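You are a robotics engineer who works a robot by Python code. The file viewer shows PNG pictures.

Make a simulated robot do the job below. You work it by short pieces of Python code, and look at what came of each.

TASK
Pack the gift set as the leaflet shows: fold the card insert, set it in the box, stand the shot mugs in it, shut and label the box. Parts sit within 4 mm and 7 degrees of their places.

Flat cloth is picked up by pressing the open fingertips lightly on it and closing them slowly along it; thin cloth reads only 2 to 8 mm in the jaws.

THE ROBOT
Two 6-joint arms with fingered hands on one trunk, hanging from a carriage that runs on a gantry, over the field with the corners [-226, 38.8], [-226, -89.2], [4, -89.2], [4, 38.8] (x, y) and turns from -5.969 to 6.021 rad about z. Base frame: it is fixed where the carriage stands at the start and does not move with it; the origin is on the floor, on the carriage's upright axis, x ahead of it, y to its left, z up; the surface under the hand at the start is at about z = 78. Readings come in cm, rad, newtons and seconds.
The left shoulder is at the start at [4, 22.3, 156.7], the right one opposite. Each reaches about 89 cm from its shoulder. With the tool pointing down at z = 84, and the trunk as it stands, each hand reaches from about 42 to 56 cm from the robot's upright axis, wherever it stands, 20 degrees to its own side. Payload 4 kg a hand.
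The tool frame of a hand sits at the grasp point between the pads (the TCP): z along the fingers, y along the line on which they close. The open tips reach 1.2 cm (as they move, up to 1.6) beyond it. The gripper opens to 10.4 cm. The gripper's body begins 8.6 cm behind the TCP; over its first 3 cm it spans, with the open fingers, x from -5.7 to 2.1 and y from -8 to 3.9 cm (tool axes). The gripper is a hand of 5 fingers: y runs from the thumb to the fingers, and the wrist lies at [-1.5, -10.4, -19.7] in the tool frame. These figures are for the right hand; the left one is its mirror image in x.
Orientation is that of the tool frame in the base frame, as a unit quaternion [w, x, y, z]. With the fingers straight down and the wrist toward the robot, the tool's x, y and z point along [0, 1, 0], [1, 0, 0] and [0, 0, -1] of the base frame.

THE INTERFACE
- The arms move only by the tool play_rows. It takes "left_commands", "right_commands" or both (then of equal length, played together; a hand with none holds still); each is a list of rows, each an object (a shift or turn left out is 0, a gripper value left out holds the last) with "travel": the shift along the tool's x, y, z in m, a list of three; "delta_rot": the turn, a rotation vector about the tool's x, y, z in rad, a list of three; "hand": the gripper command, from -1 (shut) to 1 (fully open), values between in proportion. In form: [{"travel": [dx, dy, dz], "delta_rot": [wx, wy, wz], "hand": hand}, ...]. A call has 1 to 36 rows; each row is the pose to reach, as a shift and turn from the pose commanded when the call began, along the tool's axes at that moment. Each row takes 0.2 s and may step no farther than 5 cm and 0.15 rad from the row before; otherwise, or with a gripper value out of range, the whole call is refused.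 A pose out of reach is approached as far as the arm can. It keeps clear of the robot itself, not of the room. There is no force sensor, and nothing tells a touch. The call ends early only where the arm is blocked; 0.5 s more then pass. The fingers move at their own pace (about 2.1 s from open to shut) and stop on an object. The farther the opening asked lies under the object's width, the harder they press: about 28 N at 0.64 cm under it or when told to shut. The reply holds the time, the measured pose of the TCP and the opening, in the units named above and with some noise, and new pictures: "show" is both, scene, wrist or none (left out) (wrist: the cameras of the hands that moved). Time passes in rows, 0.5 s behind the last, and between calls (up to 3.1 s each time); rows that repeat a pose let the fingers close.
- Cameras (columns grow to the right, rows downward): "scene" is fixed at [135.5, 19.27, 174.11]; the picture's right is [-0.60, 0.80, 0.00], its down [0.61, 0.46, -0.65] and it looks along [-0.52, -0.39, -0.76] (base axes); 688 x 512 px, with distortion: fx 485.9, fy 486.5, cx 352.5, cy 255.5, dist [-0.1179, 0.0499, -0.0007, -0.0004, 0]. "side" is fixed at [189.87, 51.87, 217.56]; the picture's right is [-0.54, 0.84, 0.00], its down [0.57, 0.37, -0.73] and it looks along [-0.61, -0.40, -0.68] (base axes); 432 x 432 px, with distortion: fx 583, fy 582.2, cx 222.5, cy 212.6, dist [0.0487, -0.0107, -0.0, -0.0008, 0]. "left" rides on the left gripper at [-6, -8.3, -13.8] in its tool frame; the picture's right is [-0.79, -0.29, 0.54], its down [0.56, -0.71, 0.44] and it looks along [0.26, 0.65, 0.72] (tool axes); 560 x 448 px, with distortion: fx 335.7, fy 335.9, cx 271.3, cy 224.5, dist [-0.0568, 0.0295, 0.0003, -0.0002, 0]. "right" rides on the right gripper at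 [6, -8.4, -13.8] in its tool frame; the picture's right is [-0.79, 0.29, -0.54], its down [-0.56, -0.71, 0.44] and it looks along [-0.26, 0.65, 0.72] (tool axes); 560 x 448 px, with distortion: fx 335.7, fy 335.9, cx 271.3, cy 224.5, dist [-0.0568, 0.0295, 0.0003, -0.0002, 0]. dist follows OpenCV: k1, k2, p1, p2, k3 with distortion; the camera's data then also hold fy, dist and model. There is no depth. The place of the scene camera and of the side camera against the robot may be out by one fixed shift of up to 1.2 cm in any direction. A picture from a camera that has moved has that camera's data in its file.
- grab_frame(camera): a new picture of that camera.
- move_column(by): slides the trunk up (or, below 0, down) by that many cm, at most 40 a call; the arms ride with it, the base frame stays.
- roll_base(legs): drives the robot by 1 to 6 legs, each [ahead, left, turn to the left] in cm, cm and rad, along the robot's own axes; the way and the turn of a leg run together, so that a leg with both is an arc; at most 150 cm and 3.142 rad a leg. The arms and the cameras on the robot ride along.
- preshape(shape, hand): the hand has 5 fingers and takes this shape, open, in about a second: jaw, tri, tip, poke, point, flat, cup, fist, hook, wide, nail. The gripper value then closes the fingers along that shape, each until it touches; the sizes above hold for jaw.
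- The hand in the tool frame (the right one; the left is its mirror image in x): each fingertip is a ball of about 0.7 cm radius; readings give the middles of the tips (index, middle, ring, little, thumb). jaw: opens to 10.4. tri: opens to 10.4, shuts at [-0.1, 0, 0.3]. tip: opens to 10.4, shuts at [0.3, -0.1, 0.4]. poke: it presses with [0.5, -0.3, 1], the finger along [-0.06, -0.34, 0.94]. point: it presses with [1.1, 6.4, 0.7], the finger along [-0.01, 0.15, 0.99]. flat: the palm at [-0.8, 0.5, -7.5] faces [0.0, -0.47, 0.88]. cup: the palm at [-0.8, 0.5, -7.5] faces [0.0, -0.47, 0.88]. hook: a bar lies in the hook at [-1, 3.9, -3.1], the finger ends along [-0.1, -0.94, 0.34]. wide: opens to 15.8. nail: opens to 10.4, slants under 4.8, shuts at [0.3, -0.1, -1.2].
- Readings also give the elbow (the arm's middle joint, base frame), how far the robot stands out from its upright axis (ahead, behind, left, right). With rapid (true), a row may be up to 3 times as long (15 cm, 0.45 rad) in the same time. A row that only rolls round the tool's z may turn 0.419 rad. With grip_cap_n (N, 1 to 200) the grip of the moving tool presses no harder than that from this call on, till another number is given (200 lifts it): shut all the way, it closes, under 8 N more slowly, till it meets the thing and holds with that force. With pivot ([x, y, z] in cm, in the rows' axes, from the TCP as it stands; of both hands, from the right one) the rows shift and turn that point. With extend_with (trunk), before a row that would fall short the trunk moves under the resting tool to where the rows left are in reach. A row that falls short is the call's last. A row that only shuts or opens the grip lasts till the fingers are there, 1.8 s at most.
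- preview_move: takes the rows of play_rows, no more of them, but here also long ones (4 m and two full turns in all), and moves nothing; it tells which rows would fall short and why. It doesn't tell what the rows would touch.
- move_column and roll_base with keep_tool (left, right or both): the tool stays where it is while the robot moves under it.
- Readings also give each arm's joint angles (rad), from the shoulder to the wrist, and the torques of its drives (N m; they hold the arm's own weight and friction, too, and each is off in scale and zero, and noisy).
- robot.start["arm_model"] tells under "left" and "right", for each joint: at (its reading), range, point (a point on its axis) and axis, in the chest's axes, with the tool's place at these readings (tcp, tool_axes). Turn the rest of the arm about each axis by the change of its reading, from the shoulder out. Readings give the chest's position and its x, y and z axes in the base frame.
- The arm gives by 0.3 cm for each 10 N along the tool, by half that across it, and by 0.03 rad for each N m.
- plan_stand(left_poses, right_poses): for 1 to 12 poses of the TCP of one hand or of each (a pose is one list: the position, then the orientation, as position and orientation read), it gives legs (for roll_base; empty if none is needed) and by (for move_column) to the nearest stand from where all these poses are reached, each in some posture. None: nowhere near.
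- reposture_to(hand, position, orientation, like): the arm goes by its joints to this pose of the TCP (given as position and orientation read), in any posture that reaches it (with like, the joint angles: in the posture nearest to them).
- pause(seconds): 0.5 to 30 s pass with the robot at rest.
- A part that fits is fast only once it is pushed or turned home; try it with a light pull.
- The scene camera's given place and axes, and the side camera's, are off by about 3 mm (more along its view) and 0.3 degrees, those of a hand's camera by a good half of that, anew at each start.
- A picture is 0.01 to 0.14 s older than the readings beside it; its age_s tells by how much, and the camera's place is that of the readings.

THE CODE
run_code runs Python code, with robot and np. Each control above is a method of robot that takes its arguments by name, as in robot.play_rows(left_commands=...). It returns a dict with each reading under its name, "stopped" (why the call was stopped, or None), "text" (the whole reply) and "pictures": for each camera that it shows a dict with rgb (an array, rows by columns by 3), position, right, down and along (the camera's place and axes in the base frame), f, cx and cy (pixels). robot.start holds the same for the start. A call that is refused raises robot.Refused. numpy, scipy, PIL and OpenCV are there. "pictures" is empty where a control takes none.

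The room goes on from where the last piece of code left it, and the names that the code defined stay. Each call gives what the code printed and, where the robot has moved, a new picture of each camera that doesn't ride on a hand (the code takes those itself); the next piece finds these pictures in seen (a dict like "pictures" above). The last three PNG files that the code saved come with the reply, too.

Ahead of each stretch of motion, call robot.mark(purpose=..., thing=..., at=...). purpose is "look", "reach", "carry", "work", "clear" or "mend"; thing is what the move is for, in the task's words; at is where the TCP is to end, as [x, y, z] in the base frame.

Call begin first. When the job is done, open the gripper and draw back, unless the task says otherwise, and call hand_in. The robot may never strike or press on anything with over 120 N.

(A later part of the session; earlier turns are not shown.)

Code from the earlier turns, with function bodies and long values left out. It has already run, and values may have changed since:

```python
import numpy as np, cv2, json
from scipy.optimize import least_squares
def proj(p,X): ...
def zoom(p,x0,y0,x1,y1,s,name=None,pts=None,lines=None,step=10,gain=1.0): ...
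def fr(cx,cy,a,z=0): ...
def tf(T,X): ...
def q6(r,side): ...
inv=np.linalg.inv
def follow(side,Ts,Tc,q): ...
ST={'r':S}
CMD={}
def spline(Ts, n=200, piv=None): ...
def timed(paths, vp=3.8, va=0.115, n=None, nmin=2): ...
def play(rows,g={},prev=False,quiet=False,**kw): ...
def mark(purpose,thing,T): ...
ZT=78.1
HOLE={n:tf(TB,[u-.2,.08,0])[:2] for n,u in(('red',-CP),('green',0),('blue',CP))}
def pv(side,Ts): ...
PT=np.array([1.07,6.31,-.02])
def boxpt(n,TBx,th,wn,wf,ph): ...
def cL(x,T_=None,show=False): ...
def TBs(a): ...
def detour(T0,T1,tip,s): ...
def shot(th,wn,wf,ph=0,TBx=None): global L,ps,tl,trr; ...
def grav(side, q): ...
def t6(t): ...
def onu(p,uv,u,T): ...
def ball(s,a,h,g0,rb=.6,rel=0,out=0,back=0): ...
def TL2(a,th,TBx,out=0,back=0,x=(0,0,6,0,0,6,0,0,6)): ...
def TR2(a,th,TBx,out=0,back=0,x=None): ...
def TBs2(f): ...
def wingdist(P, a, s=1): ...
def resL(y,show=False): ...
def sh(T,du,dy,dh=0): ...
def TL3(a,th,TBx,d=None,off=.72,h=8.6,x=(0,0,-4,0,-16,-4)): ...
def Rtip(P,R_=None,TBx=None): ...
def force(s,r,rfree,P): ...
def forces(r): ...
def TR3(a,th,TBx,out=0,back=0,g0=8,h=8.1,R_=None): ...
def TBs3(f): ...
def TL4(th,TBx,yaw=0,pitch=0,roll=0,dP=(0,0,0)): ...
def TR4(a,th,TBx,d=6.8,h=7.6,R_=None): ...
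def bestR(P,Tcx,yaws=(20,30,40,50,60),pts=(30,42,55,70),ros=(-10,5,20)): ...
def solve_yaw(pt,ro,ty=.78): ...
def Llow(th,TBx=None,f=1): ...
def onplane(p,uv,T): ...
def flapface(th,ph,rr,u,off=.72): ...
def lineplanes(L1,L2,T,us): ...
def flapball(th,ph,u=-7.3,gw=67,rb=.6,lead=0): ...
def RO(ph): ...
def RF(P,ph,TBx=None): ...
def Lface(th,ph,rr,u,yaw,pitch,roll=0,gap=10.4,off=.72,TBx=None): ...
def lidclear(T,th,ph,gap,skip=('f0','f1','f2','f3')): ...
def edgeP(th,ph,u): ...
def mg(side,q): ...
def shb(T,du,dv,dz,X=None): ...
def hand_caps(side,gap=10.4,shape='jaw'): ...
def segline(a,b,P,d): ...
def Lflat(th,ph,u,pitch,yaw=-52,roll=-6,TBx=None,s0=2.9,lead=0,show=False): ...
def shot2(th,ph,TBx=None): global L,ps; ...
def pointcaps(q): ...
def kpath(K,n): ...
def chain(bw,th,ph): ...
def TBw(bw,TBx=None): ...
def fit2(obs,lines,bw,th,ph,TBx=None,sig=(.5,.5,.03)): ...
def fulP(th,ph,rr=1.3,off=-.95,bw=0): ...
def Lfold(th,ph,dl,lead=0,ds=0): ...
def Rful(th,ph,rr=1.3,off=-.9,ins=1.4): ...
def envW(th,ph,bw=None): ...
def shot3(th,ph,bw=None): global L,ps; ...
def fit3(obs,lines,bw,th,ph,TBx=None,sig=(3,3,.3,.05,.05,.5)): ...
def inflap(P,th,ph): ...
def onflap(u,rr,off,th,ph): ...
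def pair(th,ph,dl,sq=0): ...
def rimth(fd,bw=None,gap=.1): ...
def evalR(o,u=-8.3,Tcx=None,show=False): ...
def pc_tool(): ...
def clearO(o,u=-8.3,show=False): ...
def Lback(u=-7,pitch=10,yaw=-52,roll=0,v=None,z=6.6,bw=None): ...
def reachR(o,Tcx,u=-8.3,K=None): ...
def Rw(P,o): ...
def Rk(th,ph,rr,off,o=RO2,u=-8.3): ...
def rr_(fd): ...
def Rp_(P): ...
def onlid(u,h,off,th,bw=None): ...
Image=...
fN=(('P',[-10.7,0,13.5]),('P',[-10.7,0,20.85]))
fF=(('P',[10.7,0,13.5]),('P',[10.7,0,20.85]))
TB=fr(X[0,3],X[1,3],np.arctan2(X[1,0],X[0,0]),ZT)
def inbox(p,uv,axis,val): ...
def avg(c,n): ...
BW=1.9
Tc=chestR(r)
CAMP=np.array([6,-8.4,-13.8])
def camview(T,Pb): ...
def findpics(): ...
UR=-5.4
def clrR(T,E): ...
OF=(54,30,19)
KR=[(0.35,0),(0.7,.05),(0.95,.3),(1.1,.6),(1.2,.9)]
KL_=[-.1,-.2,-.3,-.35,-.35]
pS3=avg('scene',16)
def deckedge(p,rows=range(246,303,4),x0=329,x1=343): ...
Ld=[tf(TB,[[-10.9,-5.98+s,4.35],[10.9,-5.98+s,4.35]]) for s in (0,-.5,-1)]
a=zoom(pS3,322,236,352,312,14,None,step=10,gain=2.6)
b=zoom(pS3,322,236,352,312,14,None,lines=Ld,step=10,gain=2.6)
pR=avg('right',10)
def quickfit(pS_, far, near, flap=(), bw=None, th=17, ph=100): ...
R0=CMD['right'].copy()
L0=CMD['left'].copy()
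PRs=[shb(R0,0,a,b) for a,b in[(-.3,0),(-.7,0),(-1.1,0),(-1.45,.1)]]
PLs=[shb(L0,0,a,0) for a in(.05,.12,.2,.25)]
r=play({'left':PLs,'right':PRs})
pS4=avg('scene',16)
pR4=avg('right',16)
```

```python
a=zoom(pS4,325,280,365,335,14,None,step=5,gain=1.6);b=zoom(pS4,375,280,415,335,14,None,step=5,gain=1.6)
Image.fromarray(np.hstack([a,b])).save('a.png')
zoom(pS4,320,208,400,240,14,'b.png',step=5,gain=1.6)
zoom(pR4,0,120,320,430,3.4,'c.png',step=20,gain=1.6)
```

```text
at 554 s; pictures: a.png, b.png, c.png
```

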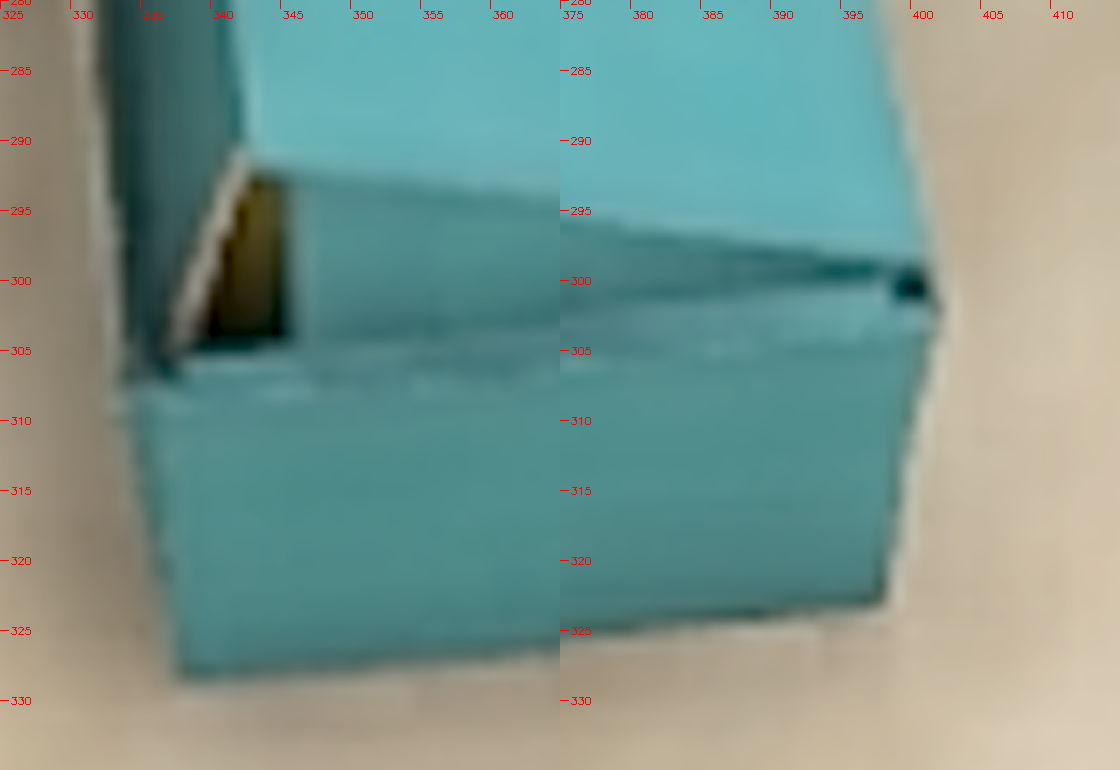

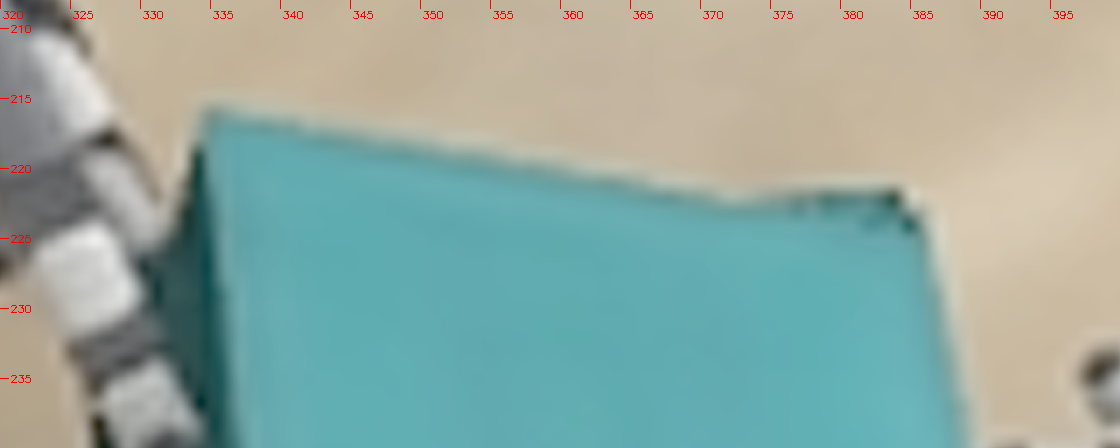

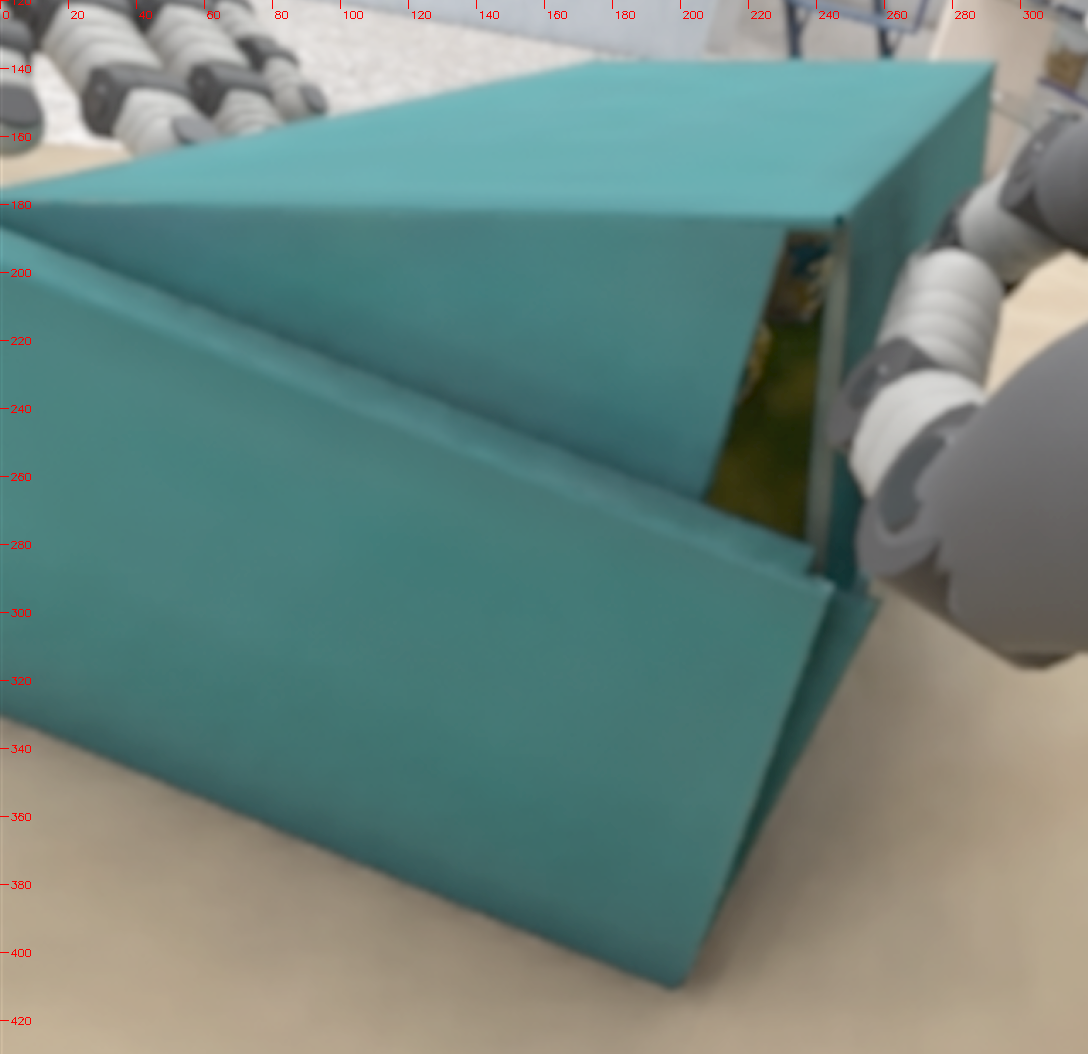

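```python
obs=[(pS4,('B',[12.35,-6.95,0]),(337.7,328.8)),(pS4,('B',[12.35,6.95,0]),(398.3,323.2)),(pS4,('L',[11.28,0,13.5]),(342.3,291.8)),(pS4,('L',[-11.28,0,13.5]),(334.9,215.9)),
(pS4,('B',[12.35,6.95,8.23]),(402.1,302.7)),(pS4,('B',[-12.35,6.95,8.23]),(384.5,221.5)),(pS4,('L',[11.28,0,0]),(401.3,298.8)),(pS4,('L',[-11.28,0,0]),(386,223.7)),
(pR4,('B',[-12.35,-6.95,0]),(199.5,411.3)),(pR4,('B',[-12.35,-6.95,8.23]),(245.5,292)),(pR4,('L',[11.28,0,0]),(175,137.5)),(pR4,('L',[11.28,0,13.5]),(292.3,138.5)),(pR4,('L',[-11.28,0,13.5]),(246,184.5))]
lines=[(pR4,('B',[-12.35,-6.95,0]),('B',[-12.35,6.95,0]),(0,330)),(pR4,('L',[-11.28,0,0]),('L',[-11.28,0,13.5]),(40,180.5)),
(pR4,*fN,(246,195)),(pR4,*fN,(240,280)),(pS4,*fF,(340.8,295)),(pS4,*fF,(338,303))]
X,(bw,th,ph)=fit3(obs,lines,2,19,97,sig=(3,3,.3,.003,.003,.1))
TB=fr(X[0,3],X[1,3],np.arctan2(X[1,0],X[0,0]),ZT)
for uv in [(333.5,307.3)]:print('front wall top',inbox(pS4,uv,2,8.23))
print(inbox(pR4,(258.5,296),2,8.23),inbox(pR4,(245.5,292),2,8.23),inbox(pR4,(199.5,411.3),2,0))
for uv,u in [((226.5,218),0),((224,230),0),((219,238),0),((244,197),7.2),((240,212),7.2)]:print(inbox(pR4,uv,0,u).round(2))
print(HOLE)
```

```text
res [ 0.2  0.1 -0.6  0.3  1.5 -0.5 -1.1 -0.7 -2.6  0.3 -0.8  0.3  0.4 -0.4  0.2  1.7 -0.5 -0.1 -1.8  0.  -2.4  0.5  0.7  0.5  0.2  0.2 -0.2  1.   1.2
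  0.1  0.1  0.3] 
d [ 0.11 -0.31] [ 0.9 -0.  -0.1] bw,th,ph [ 2.7 19.2 96.6] chain [[7.29, 8.26], [-5.46, 12.71], [-7.07, 5.54]] 
corner z NF NB FF FB [0.07 0.06 0.1  0.1 ] from start [-3.67  0.49] 42.9
front wall top [11.82 -7.54  8.23]
[-11.97  -7.8    8.23] [-12.05  -7.17   8.23] [-12.22  -7.08   0.  ]
[ 0.   -3.25  6.31]
[ 0.   -3.35  5.22]
[ 0.   -3.15  4.36]
[ 7.2  -3.09  6.16]
[ 7.2  -3.18  4.47]
{'red': array([ 74.29, -27.81]), 'green': array([ 79.52, -23.48]), 'blue': array([ 84.63, -19.02])}
at 554 s; pictures: none, as the robot has not moved
```

```python
BW=2.7;r=ST['r'];qr=q6(r,'right')
P0_=tf(inv(TB),tf(CMD['right'],PT));print(P0_)
OT=(53,26,14)
keys=[CMD['right'],Rw(np.array([UR,-7.1,12.4]),OF),Rw(np.array([UR,-6.2,13.9]),(53.5,28,17)),Rw(onlid(UR,12.6,1.35,19.2),OT)]
PA=spline(keys,30,PT);PB_=[Rw(onlid(UR,12.6,.8,t),OT) for t in np.linspace(20.5,10.3,14)]
Q=follow('right',PA+PB_,Tc,qr);print(min(mg('right',q) for q in Q),Q[-1])
E=envW(19.2,96.6);print(min(clrR(T,E)[0] for T in PA),clrR(Rw(onlid(UR,12.6,.8,11),OT),envW(11,92))[:3])
for T in PA[::3]:
    P=tf(inv(TB),tf(T,PT));print(P.round(1),round(np.linalg.norm(P[1:]-chain(BW,19.2,96.6)[1]),2),end='; ')
rows=timed({'right':PA},vp=2,va=.1)['right']+[Rw(onlid(UR,12.6,.8,t),OT) for t in (18.5,16,14,12.2,10.8,10.3)]
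if min(mg('right',q) for q in Q)>.1:
    mark('work','box lid',rows[-1])
    r=play({'right':rows});print('reach' in r['text'])
    shot3(11.5,92)
```

```text
[-5.61 -6.83 10.7 ]
0.37946044805020457 [ 0.84  0.09  0.97  1.07 -1.32 -0.88]
(0.5, 'th', 'flap') [(1.0, 'th', 'lid'), (1.1, 'fc', 'flap'), (1.8, 'fc', 'front')]
[-5.6 -6.8 10.7] 2.43; [-5.5 -7.  11.3] 2.09; [-5.4 -7.1 11.8] 1.83; [-5.4 -7.1 12.4] 1.68; [-5.4 -7.  12.9] 1.56; [-5.4 -6.7 13.5] 1.49; [-5.4 -6.3 13.9] 1.46; [-5.4 -5.9 13.9] 1.29; [-5.4 -5.4 13.9] 1.18; [-5.4 -4.7 13.8] 1.34; t 556.0 stopped None base [3.76, -18.36, -0.049] chest [3.58, -18.25, 119.92]
right [72.58, -34.81, 86.45] [-0.041, 0.334, 0.907, 0.251] gap 9.6 q [ 0.85  0.09  0.96  1.08 -1.31 -0.89]
right meas-cmd [0.14 0.   0.01] [ 0.17 -0.1  -0.2 ]
False
left tips [[-7.6, 10.1, 7.9], [-5.7, 8.2, 7.4], [-3.1, 8.3, 7.2], [0.1, 9.7, 7.2], [-8.4, 15.1, 8.9]] right [-5.26 -5.05 11.33]
[[-1.45, 9.61, -2.5], [1.07, 10.57, -1.87], [3.43, 9.71, -2.43], [5.88, 7.49, -3.63], [-4.11, 5.74, -4.72]] [1.09, 6.35, 0.01]
left dt [ 0.32 -0.69 -0.19  0.01 -0.04  0.02] F on thing (box axes) [-0.4 -1.1 -0.5]
right dt [ 0.12  1.18 -0.27 -0.84  0.38 -0.07] F on thing (box axes) [-0.3 -2.8 -1.7]
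at 556 s; pictures: scene, side, a.png, b.png, c.png
```

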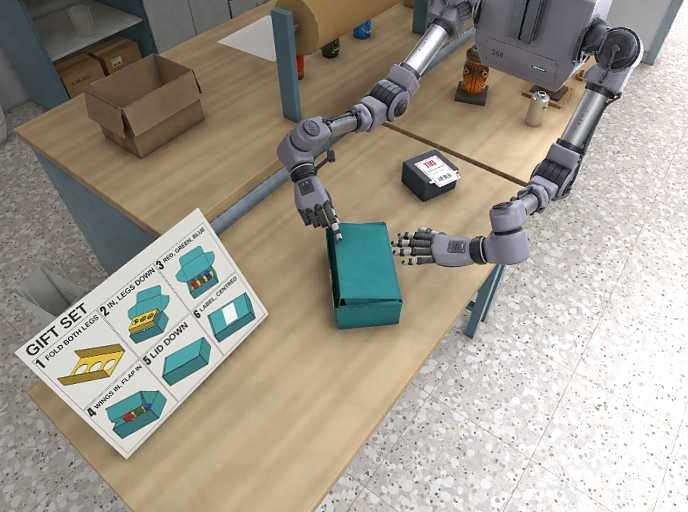

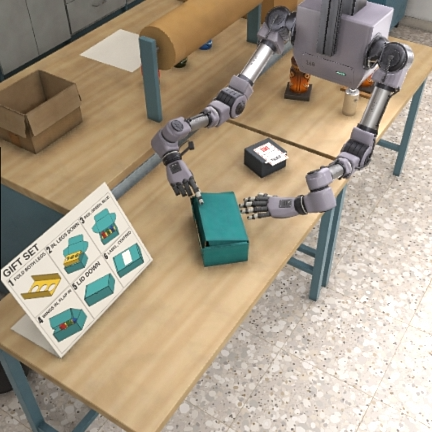

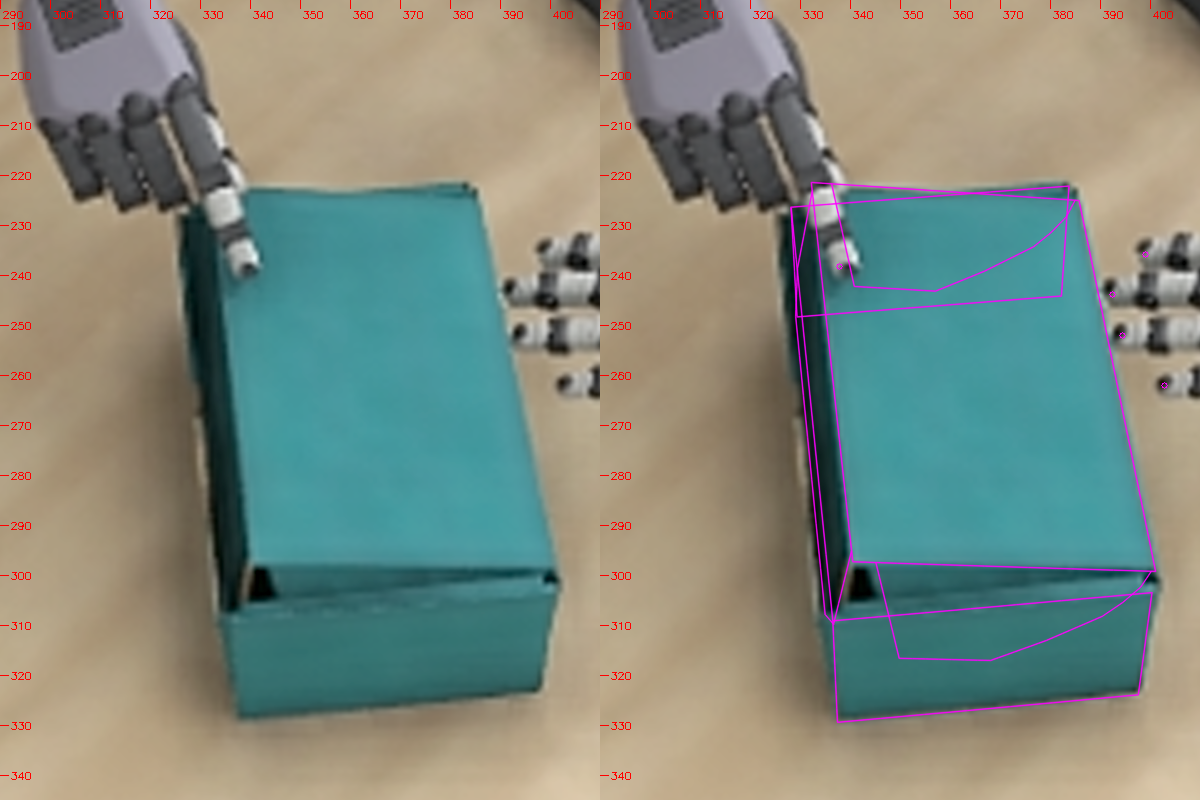

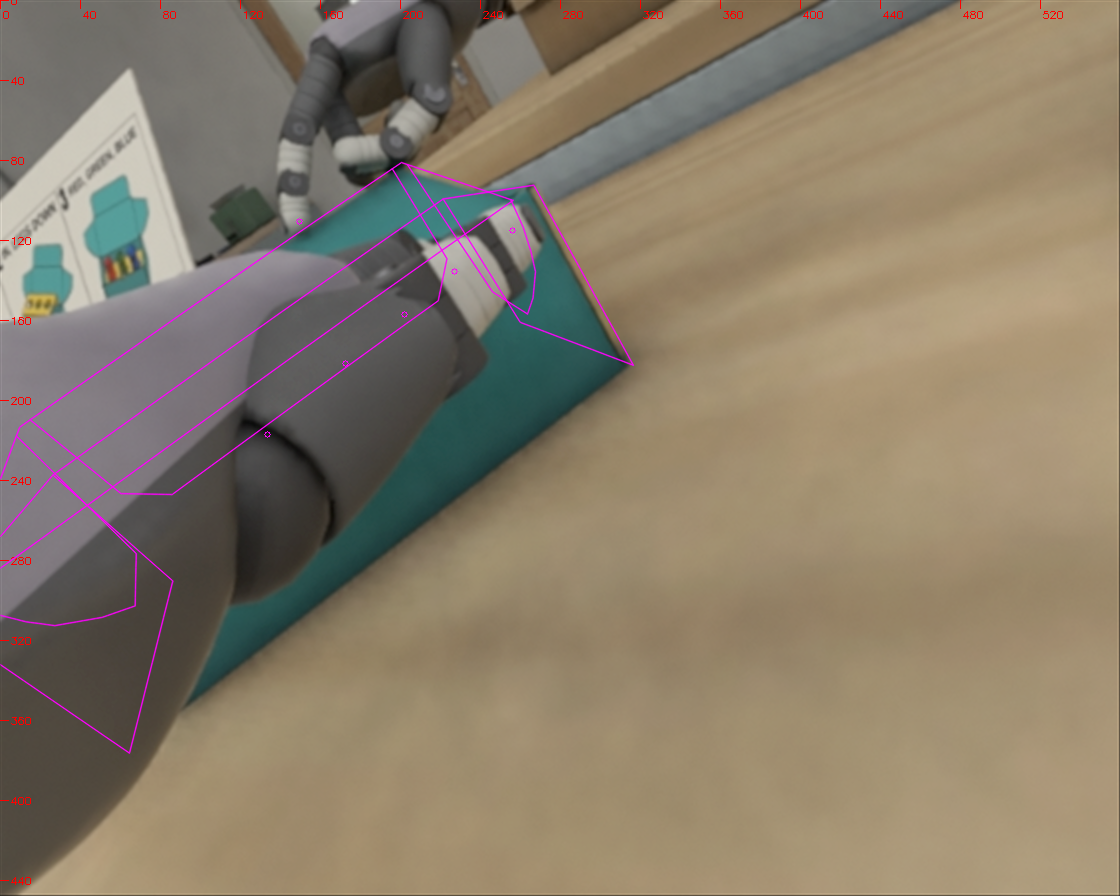

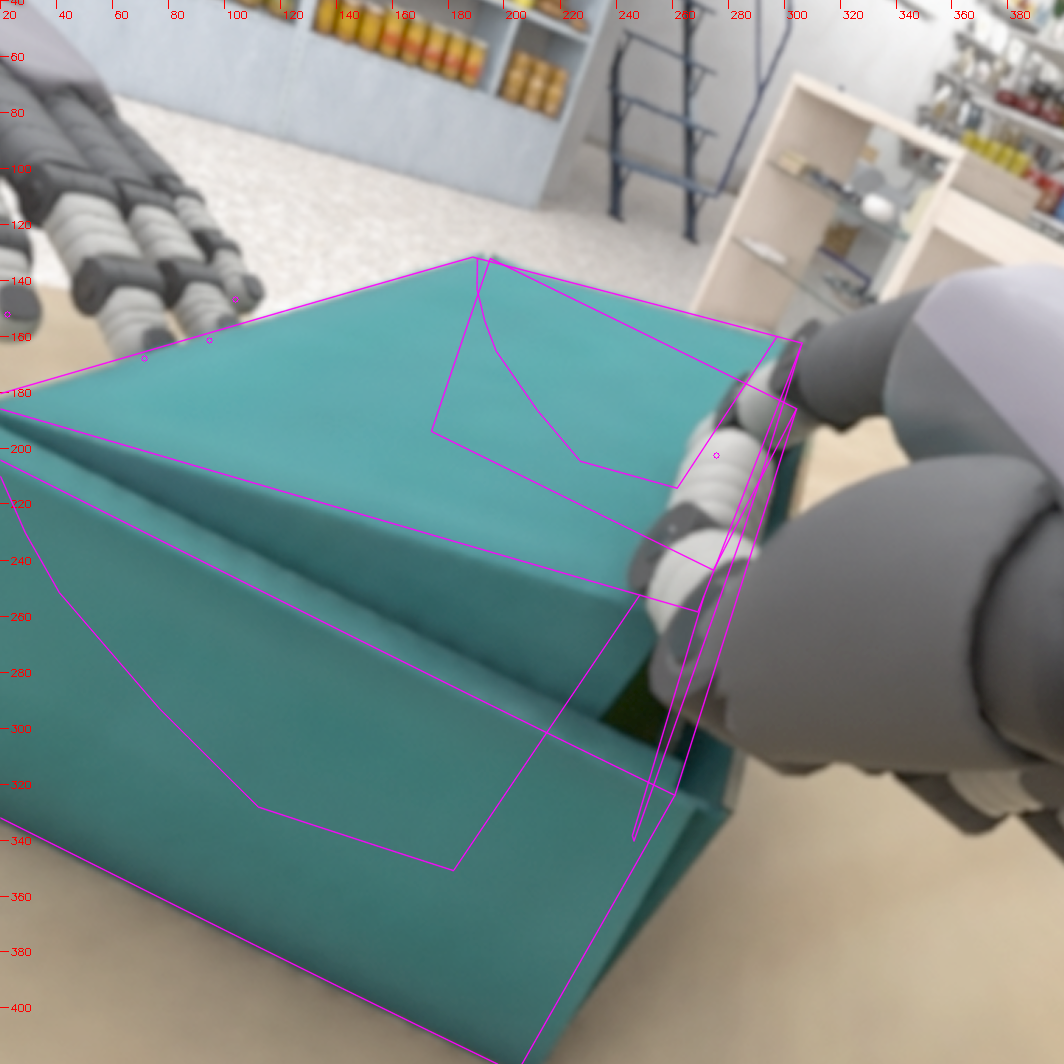

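```python
pS5=avg('scene',16);pR5=avg('right',8)
a=zoom(pS5,326,288,356,318,26,None,step=5,gain=1.9);b=zoom(pS5,385,288,410,318,26,None,step=5,gain=1.6)
Image.fromarray(np.hstack([a,b])).save('a.png')
zoom(pS5,320,210,400,240,14,'b.png',step=5,gain=1.6)
zoom(pR5,200,240,320,430,5,'c.png',step=10,gain=2.4)
```

```text
at 556 s; pictures: a.png, b.png, c.png
```

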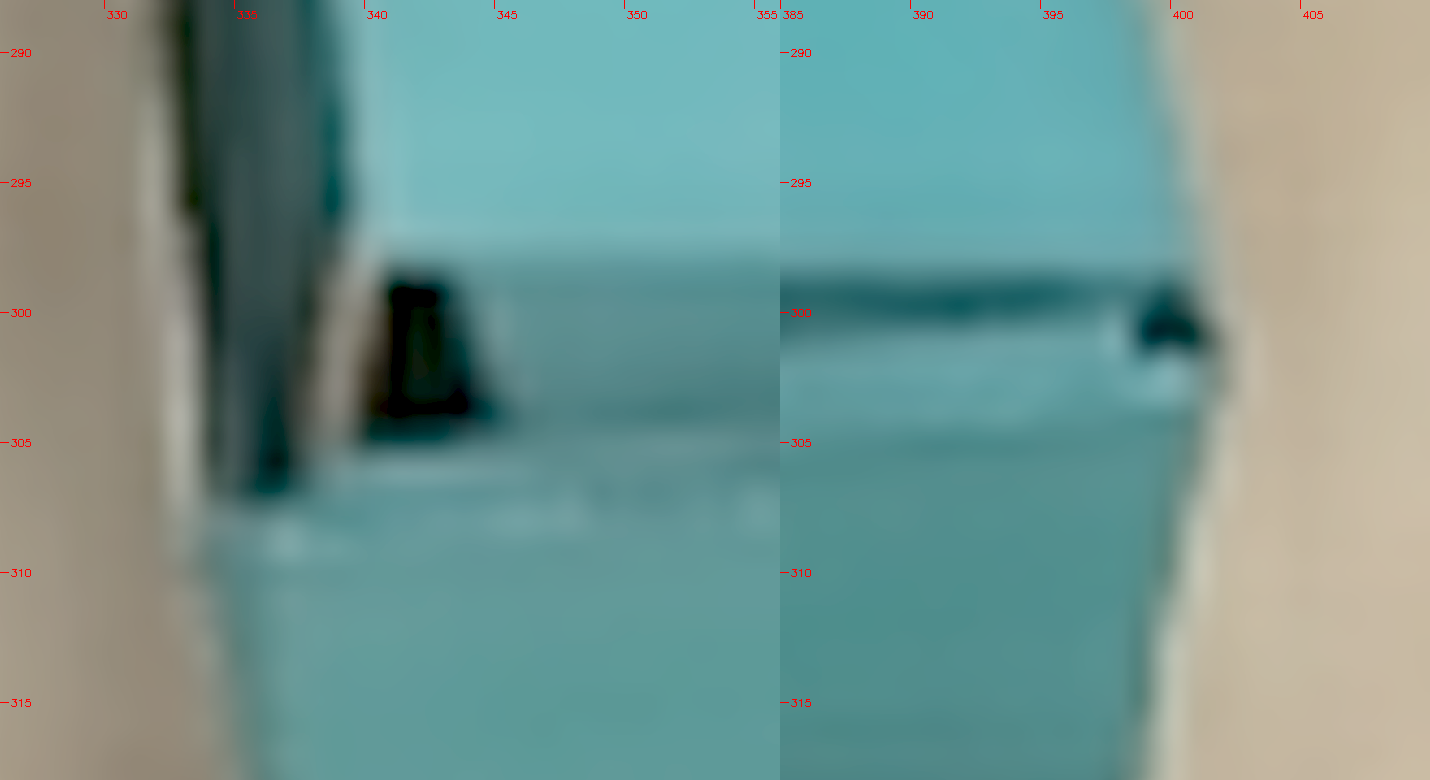

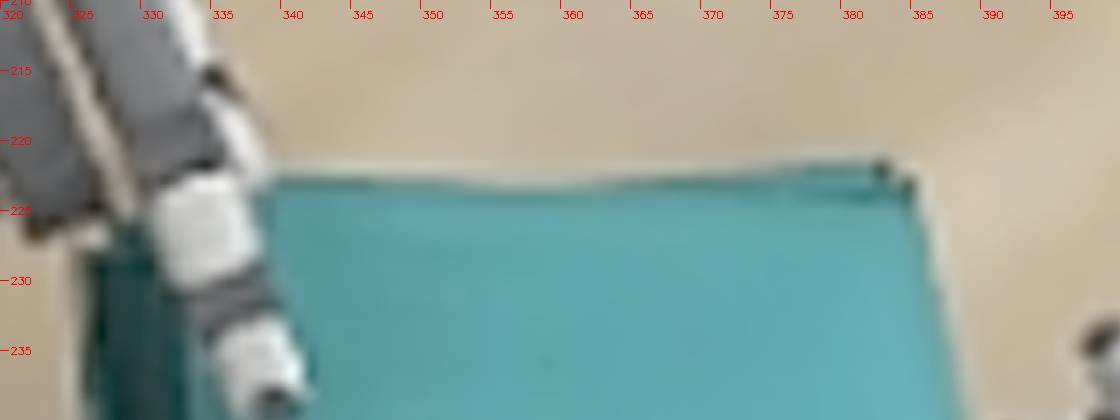

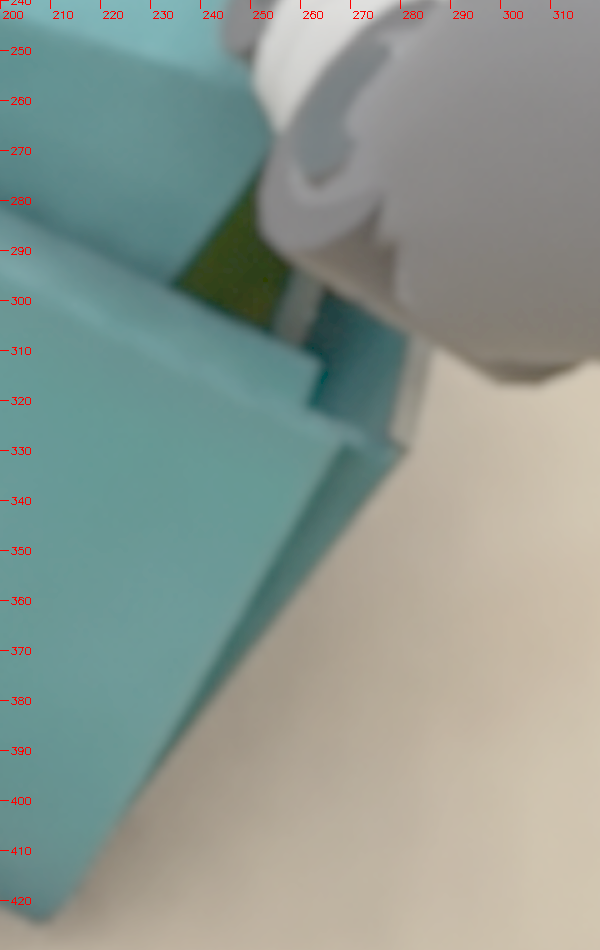

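```python
r=ST['r'];qr=q6(r,'right');BW=2.4
for o,u in[((54,30,19),-5.4),((56,30,19),-6),((55,30,22),-6),((54,30,23),-6),((54,28,23),-6),((52,28,26),-6)]:
    T=Rw(np.array([u,-6.5,9.0]),o);c=tf(inv(TB),tf(T,CAMP));M=np.array([0,-2.6,5.3]);w=c+(M-c)*(-11.3-c[0])/(M[0]-c[0])
    Q=follow('right',[Rw(np.array([u,-7.1,9.0]),o),T],Tc,qr)
    print(o,u,c.round(1),'window',w.round(2),camview(T,M[None])[1],None if Q is None else (Q[0].round(2),round(mg('right',Q[0]),2)),clrR(Rw(np.array([u,-6.9,9.1]),o),envW(10.5,99))[:3])
```

```text
(54, 30, 19) -5.4 [-25.3  -7.2  14.9] window [-11.3   -4.64   9.61] [[232.0, 205.0]] None [(0.3, 'th', 'flap'), (0.6, 'th', 'lid'), (1.0, 'th', 'front')]
(56, 30, 19) -6 [-25.8  -7.8  14.9] window [-11.3   -4.89   9.51] [[236.0, 204.0]] None [(0.4, 'th', 'flap'), (0.7, 'th', 'lid'), (1.0, 'th', 'front')]
(55, 30, 22) -6 [-25.8  -7.8  15.1] window [-11.3   -4.88   9.59] [[237.0, 206.0]] None [(0.4, 'th', 'flap'), (0.6, 'th', 'lid'), (1.0, 'th', 'front')]
(54, 30, 23) -6 [-25.8  -7.6  15.1] window [-11.3   -4.78   9.61] [[236.0, 206.0]] None [(0.4, 'th', 'flap'), (0.6, 'th', 'lid'), (1.0, 'th', 'front')]
(54, 28, 23) -6 [-25.6  -7.8  15.8] window [-11.3   -4.9    9.93] [[238.0, 203.0]] None [(0.4, 'th', 'flap'), (0.6, 'th', 'lid'), (1.1, 'th', 'front')]
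(52, 28, 26) -6 [-25.5  -7.5  15.9] window [-11.3   -4.75   9.98] [[237.0, 205.0]] None [(0.3, 'th', 'flap'), (0.5, 'th', 'lid'), (1.1, 'th', 'front')]
at 556 s; pictures: none, as the robot has not moved
```

```python
TH_T=np.array([1.83,3.12,-2.72]);out=[]
for yaw in(46,48,50,52,54):
  for pit in(24,27,30,34,38):
    for rol in(16,19,22,25,28):
      o=(yaw,pit,rol);u=-5.8;T=Rw(np.array([u,-7.1,9.0]),o);Q=follow('right',[T],Tc,np.array([.85,.13,.9,1.2,-1.26,-.9]))
      if Q is None:continue
      tt=tf(inv(TB),tf(T,TH_T))-[u,-7.1,9.0]
      if mg('right',Q[0])>.3:out.append((round(tt[1],2),o,tt.round(1).tolist(),Q[0].round(2).tolist(),tf(inv(TB),tf(T,CAMP)).round(1).tolist()))
out.sort()
for o in out[:14]:print(o,clrR(Rw(np.array([-5.8,-6.85,9.1]),o[1]),envW(10.5,99))[:3])
```

```text
(np.float64(-0.32), (54, 27, 16), [-4.1, -0.3, 1.1], [1.03, 0.13, 0.53, 1.18, -1.26, -1.12], [-25.4, -7.7, 15.7]) [(0.3, 'th', 'flap'), (0.4, 'th', 'lid'), (1.1, 'th', 'front')]
(np.float64(-0.3), (52, 24, 19), [-4.0, -0.3, 1.4], [1.02, 0.12, 0.57, 1.13, -1.28, -1.02], [-25.0, -7.6, 16.9]) [(0.2, 'th', 'flap'), (0.3, 'th', 'lid'), (1.4, 'th', 'front')]
(np.float64(-0.27), (54, 30, 16), [-4.1, -0.3, 0.9], [1.0, 0.14, 0.55, 1.24, -1.24, -1.15], [-25.7, -7.5, 14.8]) [(0.2, 'th', 'flap'), (0.5, 'th', 'lid'), (0.9, 'th', 'front')]
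(np.float64(-0.24), (52, 27, 19), [-4.1, -0.2, 1.2], [0.98, 0.13, 0.62, 1.18, -1.26, -1.03], [-25.4, -7.3, 15.9]) [(0.2, 'th', 'flap'), (0.3, 'th', 'lid'), (1.1, 'th', 'front')]
(np.float64(-0.23), (48, 24, 28), [-4.0, -0.2, 1.4], [1.0, 0.13, 0.57, 1.17, -1.28, -0.88], [-24.9, -7.5, 17.1]) [(0.2, 'th', 'flap'), (0.3, 'th', 'lid'), (1.4, 'fc', 'wallN')]
(np.float64(-0.23), (50, 24, 22), [-4.0, -0.2, 1.4], [0.99, 0.12, 0.63, 1.13, -1.28, -0.93], [-25.0, -7.4, 17.0]) [(0.2, 'th', 'flap'), (0.3, 'th', 'lid'), (1.4, 'th', 'front')]
(np.float64(-0.23), (52, 24, 16), [-4.0, -0.2, 1.3], [0.96, 0.11, 0.69, 1.1, -1.28, -1.0], [-25.1, -7.2, 16.7]) [(0.2, 'th', 'flap'), (0.3, 'th', 'lid'), (1.3, 'th', 'front')]
(np.float64(-0.23), (52, 30, 22), [-4.1, -0.2, 1.0], [1.0, 0.14, 0.53, 1.27, -1.24, -1.06], [-25.6, -7.4, 15.1]) [(0.1, 'th', 'flap'), (0.4, 'th', 'lid'), (1.0, 'th', 'front')]
(np.float64(-0.22), (50, 27, 25), [-4.1, -0.2, 1.2], [0.99, 0.13, 0.58, 1.21, -1.26, -0.95], [-25.3, -7.4, 16.2]) [(0.1, 'th', 'flap'), (0.3, 'th', 'lid'), (1.2, 'th', 'front')]
(np.float64(-0.2), (54, 34, 16), [-4.2, -0.2, 0.6], [0.97, 0.15, 0.55, 1.33, -1.22, -1.2], [-26.1, -7.1, 13.4]) [(0.1, 'th', 'flap'), (0.5, 'f0', 'lid'), (0.6, 'th', 'front')]
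(np.float64(-0.19), (50, 30, 28), [-4.1, -0.2, 1.0], [1.0, 0.14, 0.52, 1.29, -1.25, -0.98], [-25.6, -7.3, 15.4]) [(0.1, 'th', 'flap'), (0.3, 'th', 'lid'), (1.0, 'th', 'front')]
(np.float64(-0.18), (52, 27, 16), [-4.1, -0.2, 1.1], [0.93, 0.12, 0.71, 1.16, -1.26, -1.02], [-25.4, -7.0, 15.7]) [(0.1, 'th', 'flap'), (0.3, 'th', 'lid'), (1.1, 'th', 'front')]
(np.float64(-0.18), (52, 30, 19), [-4.1, -0.2, 1.0], [0.95, 0.14, 0.64, 1.24, -1.24, -1.05], [-25.7, -7.1, 14.9]) [(0.1, 'th', 'flap'), (0.4, 'th', 'lid'), (0.9, 'th', 'front')]
(np.float64(-0.16), (48, 24, 25), [-4.0, -0.2, 1.4], [0.95, 0.12, 0.68, 1.14, -1.28, -0.86], [-24.9, -7.1, 17.1]) [(0.1, 'th', 'flap'), (0.2, 'th', 'lid'), (1.4, 'fc', 'wallN')]
at 556 s; pictures: none, as the robot has not moved
```

```python
OF=(54,29,18);UR=-6.3
keys=[CMD['right'],Rw(np.array([-5.6,-5.6,12.0]),(53,26.5,15)),Rw(np.array([-5.9,-6.8,11.7]),(53.5,27.5,16)),Rw(np.array([-6.2,-7.25,10.5]),OF),Rw(np.array([UR,-6.9,9.0]),OF)]
PA=spline(keys,40,PT);Q=follow('right',PA,Tc,qr);print(min(mg('right',q) for q in Q),Q[-1])
E=envW(10.5,93);print(min(clrR(T,E)[0] for T in PA))
for T in PA[::4]:
    P=tf(inv(TB),tf(T,PT));print(P.round(1),round(np.linalg.norm(P[1:]-chain(BW,10.5,93)[1]),2),end='; ')
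if min(mg('right',q) for q in Q)>.3:
    mark('mend','card insert',PA[-1])
    r=play(timed({'right':PA},vp=1.6,va=.1));print('reach' in r['text'])
    shot3(10.5,93)
    pS6=avg('scene',12);pR6=avg('right',8)
    Image.fromarray(np.hstack([zoom(pS6,320,215,360,315,10,None,step=10,gain=2.6),zoom(pR6,200,185,300,328,7,None,step=10,gain=2.6)[:1000]])).save('b.png')
```

```text
0.34988456000306856 [ 0.99  0.14  0.58  1.23 -1.27 -1.1 ]
(0.2, 'th', 'flap')
[-5.4 -5.  11.3] 1.21; [-5.5 -5.3 11.9] 1.33; [-5.6 -5.7 12. ] 1.3; [-5.8 -6.3 11.9] 1.2; [-5.9 -6.8 11.7] 1.24; [-6.  -7.  11.4] 1.2; [-6.2 -7.2 10.9] 1.18; [-6.2 -7.2 10.4] 1.26; [-6.2 -7.2  9.9] 1.43; [-6.3 -7.1  9.4] 1.68; t 557.7 stopped None base [3.76, -18.36, -0.049] chest [3.59, -18.28, 119.92]
right [73.17, -36.66, 83.99] [-0.065, 0.335, 0.897, 0.281] gap 0.0 q [ 0.98  0.14  0.6   1.22 -1.27 -1.08]
right meas-cmd [ 0.13 -0.06  0.15] [-0.21 -0.16 -0.32]
False
left tips [[-7.6, 10.1, 7.9], [-5.7, 8.2, 7.4], [-3.2, 8.3, 7.2], [0.0, 9.7, 7.2], [-8.5, 15.1, 8.9]] right [-6.26 -6.97  9.26]
[[-1.45, 9.61, -2.5], [1.07, 10.57, -1.87], [3.43, 9.71, -2.43], [5.88, 7.49, -3.63], [-4.11, 5.74, -4.72]] [1.19, 6.35, -0.1]
left dt [-0.1  -0.38 -0.13  0.1   0.05 -0.  ] F on thing (box axes) [-0.4 -1.1 -0.2]
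right dt [-0.88 -1.17 -0.34 -0.66  0.08  0.02] F on thing (box axes) [ 1.4 -0.3 -3.1]
at 558 s; pictures: scene, side, a.png, c.png, b.png
```

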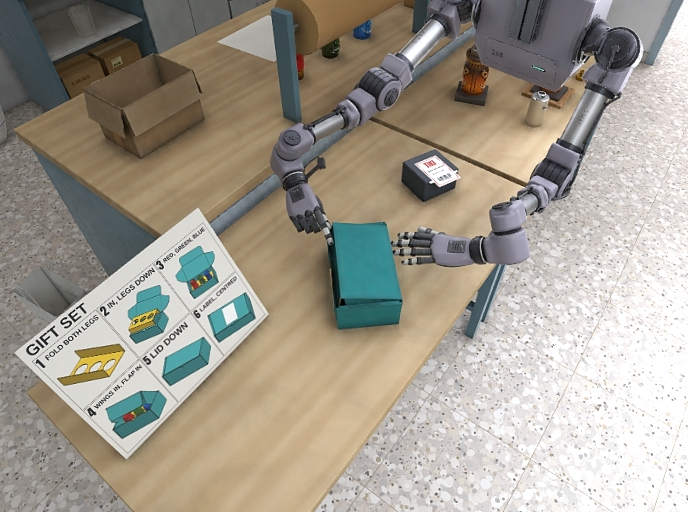

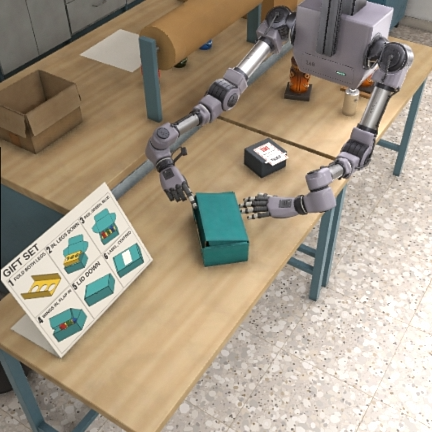

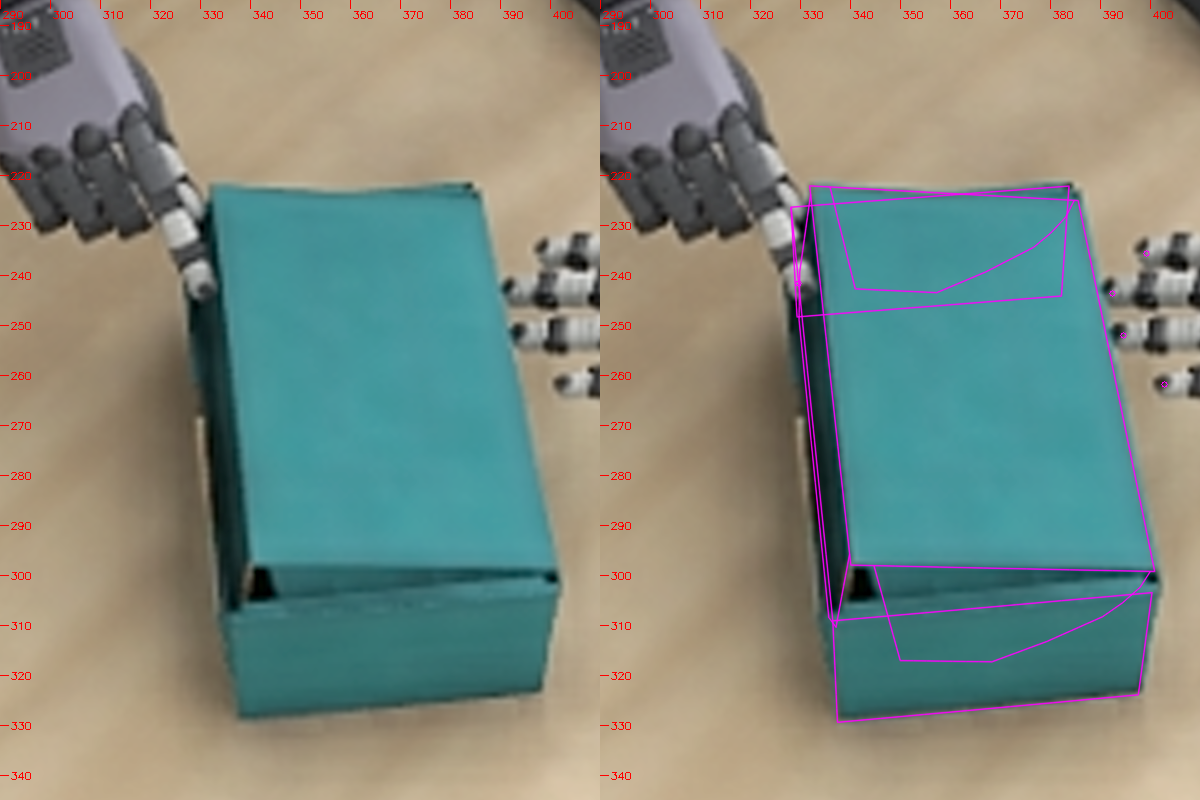

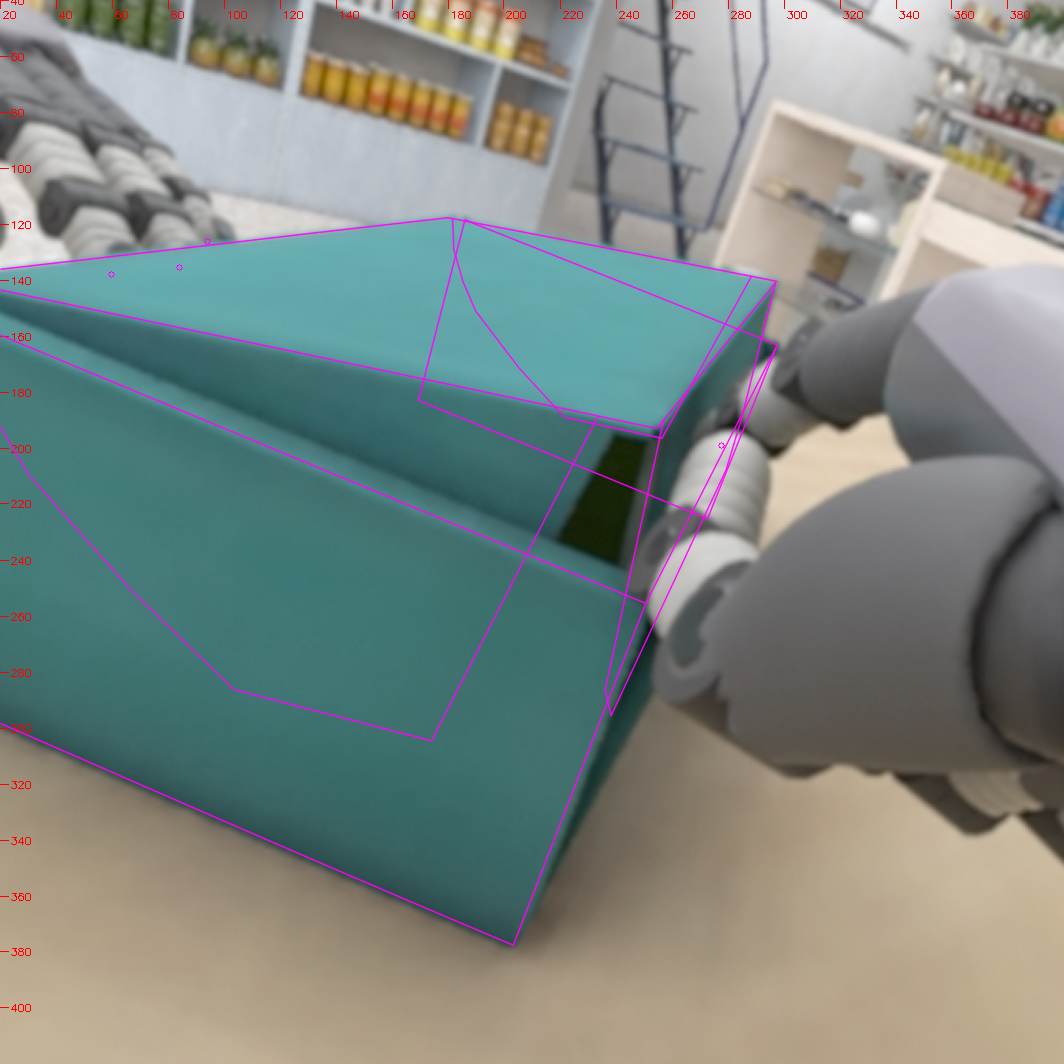

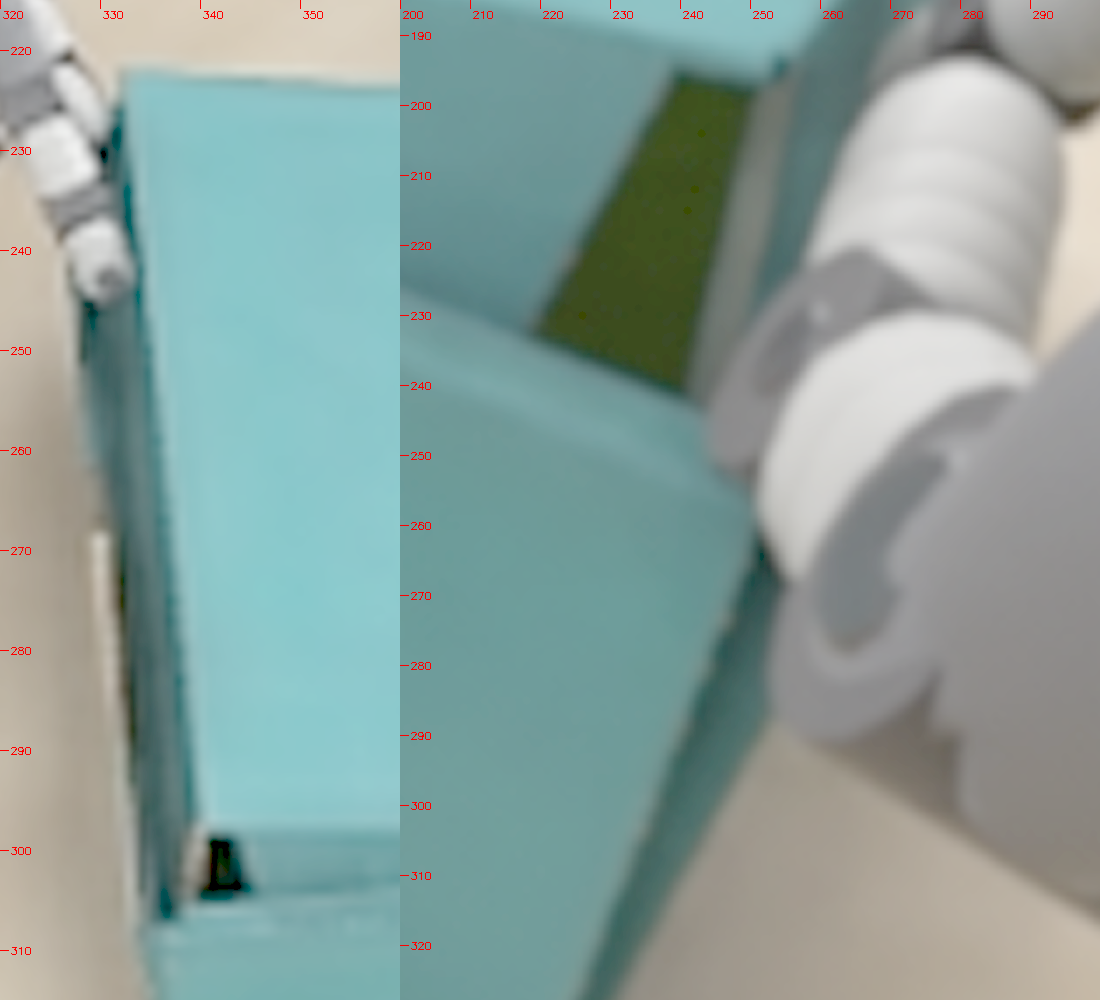

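```python
from scipy.ndimage import map_coordinates
def edgefit(p,A,B,ch,sgn,w=6,n=14):
    # strongest edge across the projected box-frame segment A-B; returns image points
    im=p['f32']@np.array(ch,float);U=proj(p,tf(TB,np.linspace(A,B,n)));t=U[-1]-U[0];t/=np.linalg.norm(t);nr=np.array([t[1],-t[0]]);s=np.arange(-w,w+.01,.25);o=[]
    for u in U:
        g=np.mean([map_coordinates(im,(u[None]+s[:,None]*nr+k*t)[:,::-1].T,order=3,prefilter=False) for k in(-1,0,1)],0);d=np.gradient(g)*sgn;i=d.argmax();j=slice(max(0,i-4),i+5);ww=np.maximum(d[j],0)**2;o.append(u+nr*(s[j]*ww).sum()/ww.sum())
    return np.array(o)
def flapmeas(p,vtop=-6.0,vlow=-6.2,name=None):
    e1=edgefit(p,[-12.35,-6.95,6.5],[-12.35,-6.95,3.2],(0,1,0),-1,w=7)
    e2=edgefit(p,[-10.7,vtop+.11,10.3],[-10.7,vlow+.11,8.35],(0,0,1),1,w=5)
    e3=edgefit(p,[-12.35,-5,0],[-12.35,0,0],(1,0,0),-1,w=8)
    P1=np.array([inbox(p,e,0,-12.35) for e in e1]);P2=np.array([inbox(p,e,0,-10.7) for e in e2]);P3=np.array([inbox(p,e,0,-12.35) for e in e3])
    dv=P1[:,1].mean()+6.95;c1=np.polyfit(P1[:,2],P1[:,1],1);c=np.polyfit(P2[:,2],P2[:,1],1);rs=np.std(P2[:,1]-np.polyval(c,P2[:,2]))
    print('wall edge dv %.2f slope %.1f | bottom dz %.2f slope %.1f | flap inner: v(10.5) %.2f v(8.3) %.2f lean %.1f deg (rms %.3f) -> v(4.35) %.2f, corrected %.2f'%(dv,np.degrees(c1[0]),P3[:,2].mean(),np.degrees(np.polyfit(P3[:,1],P3[:,2],1)[0]),np.polyval(c,10.5),np.polyval(c,8.3),np.degrees(c[0]),rs,np.polyval(c,4.35),np.polyval(c,4.35)-dv))
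    if name:
        im=zoom(p,170,170,290,390,4.5,None,step=10,gain=2.4)
        for e in np.vstack([e1,e2,e3]):cv2.circle(im,(int((e[0]-170)*4.5),int((e[1]-170)*4.5)),2,(255,0,0),-1)
        Image.fromarray(im).save(name)
    return c,dv
pR6=avg('right',16)
flapmeas(pR6,name='a.png')
print('earlier, flap on wall at th 19:');flapmeas(pR4,-5.95,-6.4)
```

```text
wall edge dv -0.13 slope 0.1 | bottom dz 0.50 slope -1.9 | flap inner: v(10.5) -5.92 v(8.3) -6.08 lean 4.3 deg (rms 0.040) -> v(4.35) -6.38, corrected -6.25
earlier, flap on wall at th 19:
wall edge dv -0.22 slope 0.2 | bottom dz 0.53 slope -0.2 | flap inner: v(10.5) -5.88 v(8.3) -6.39 lean 13.2 deg (rms 0.004) -> v(4.35) -7.30, corrected -7.08
at 558 s; pictures: a.png
```

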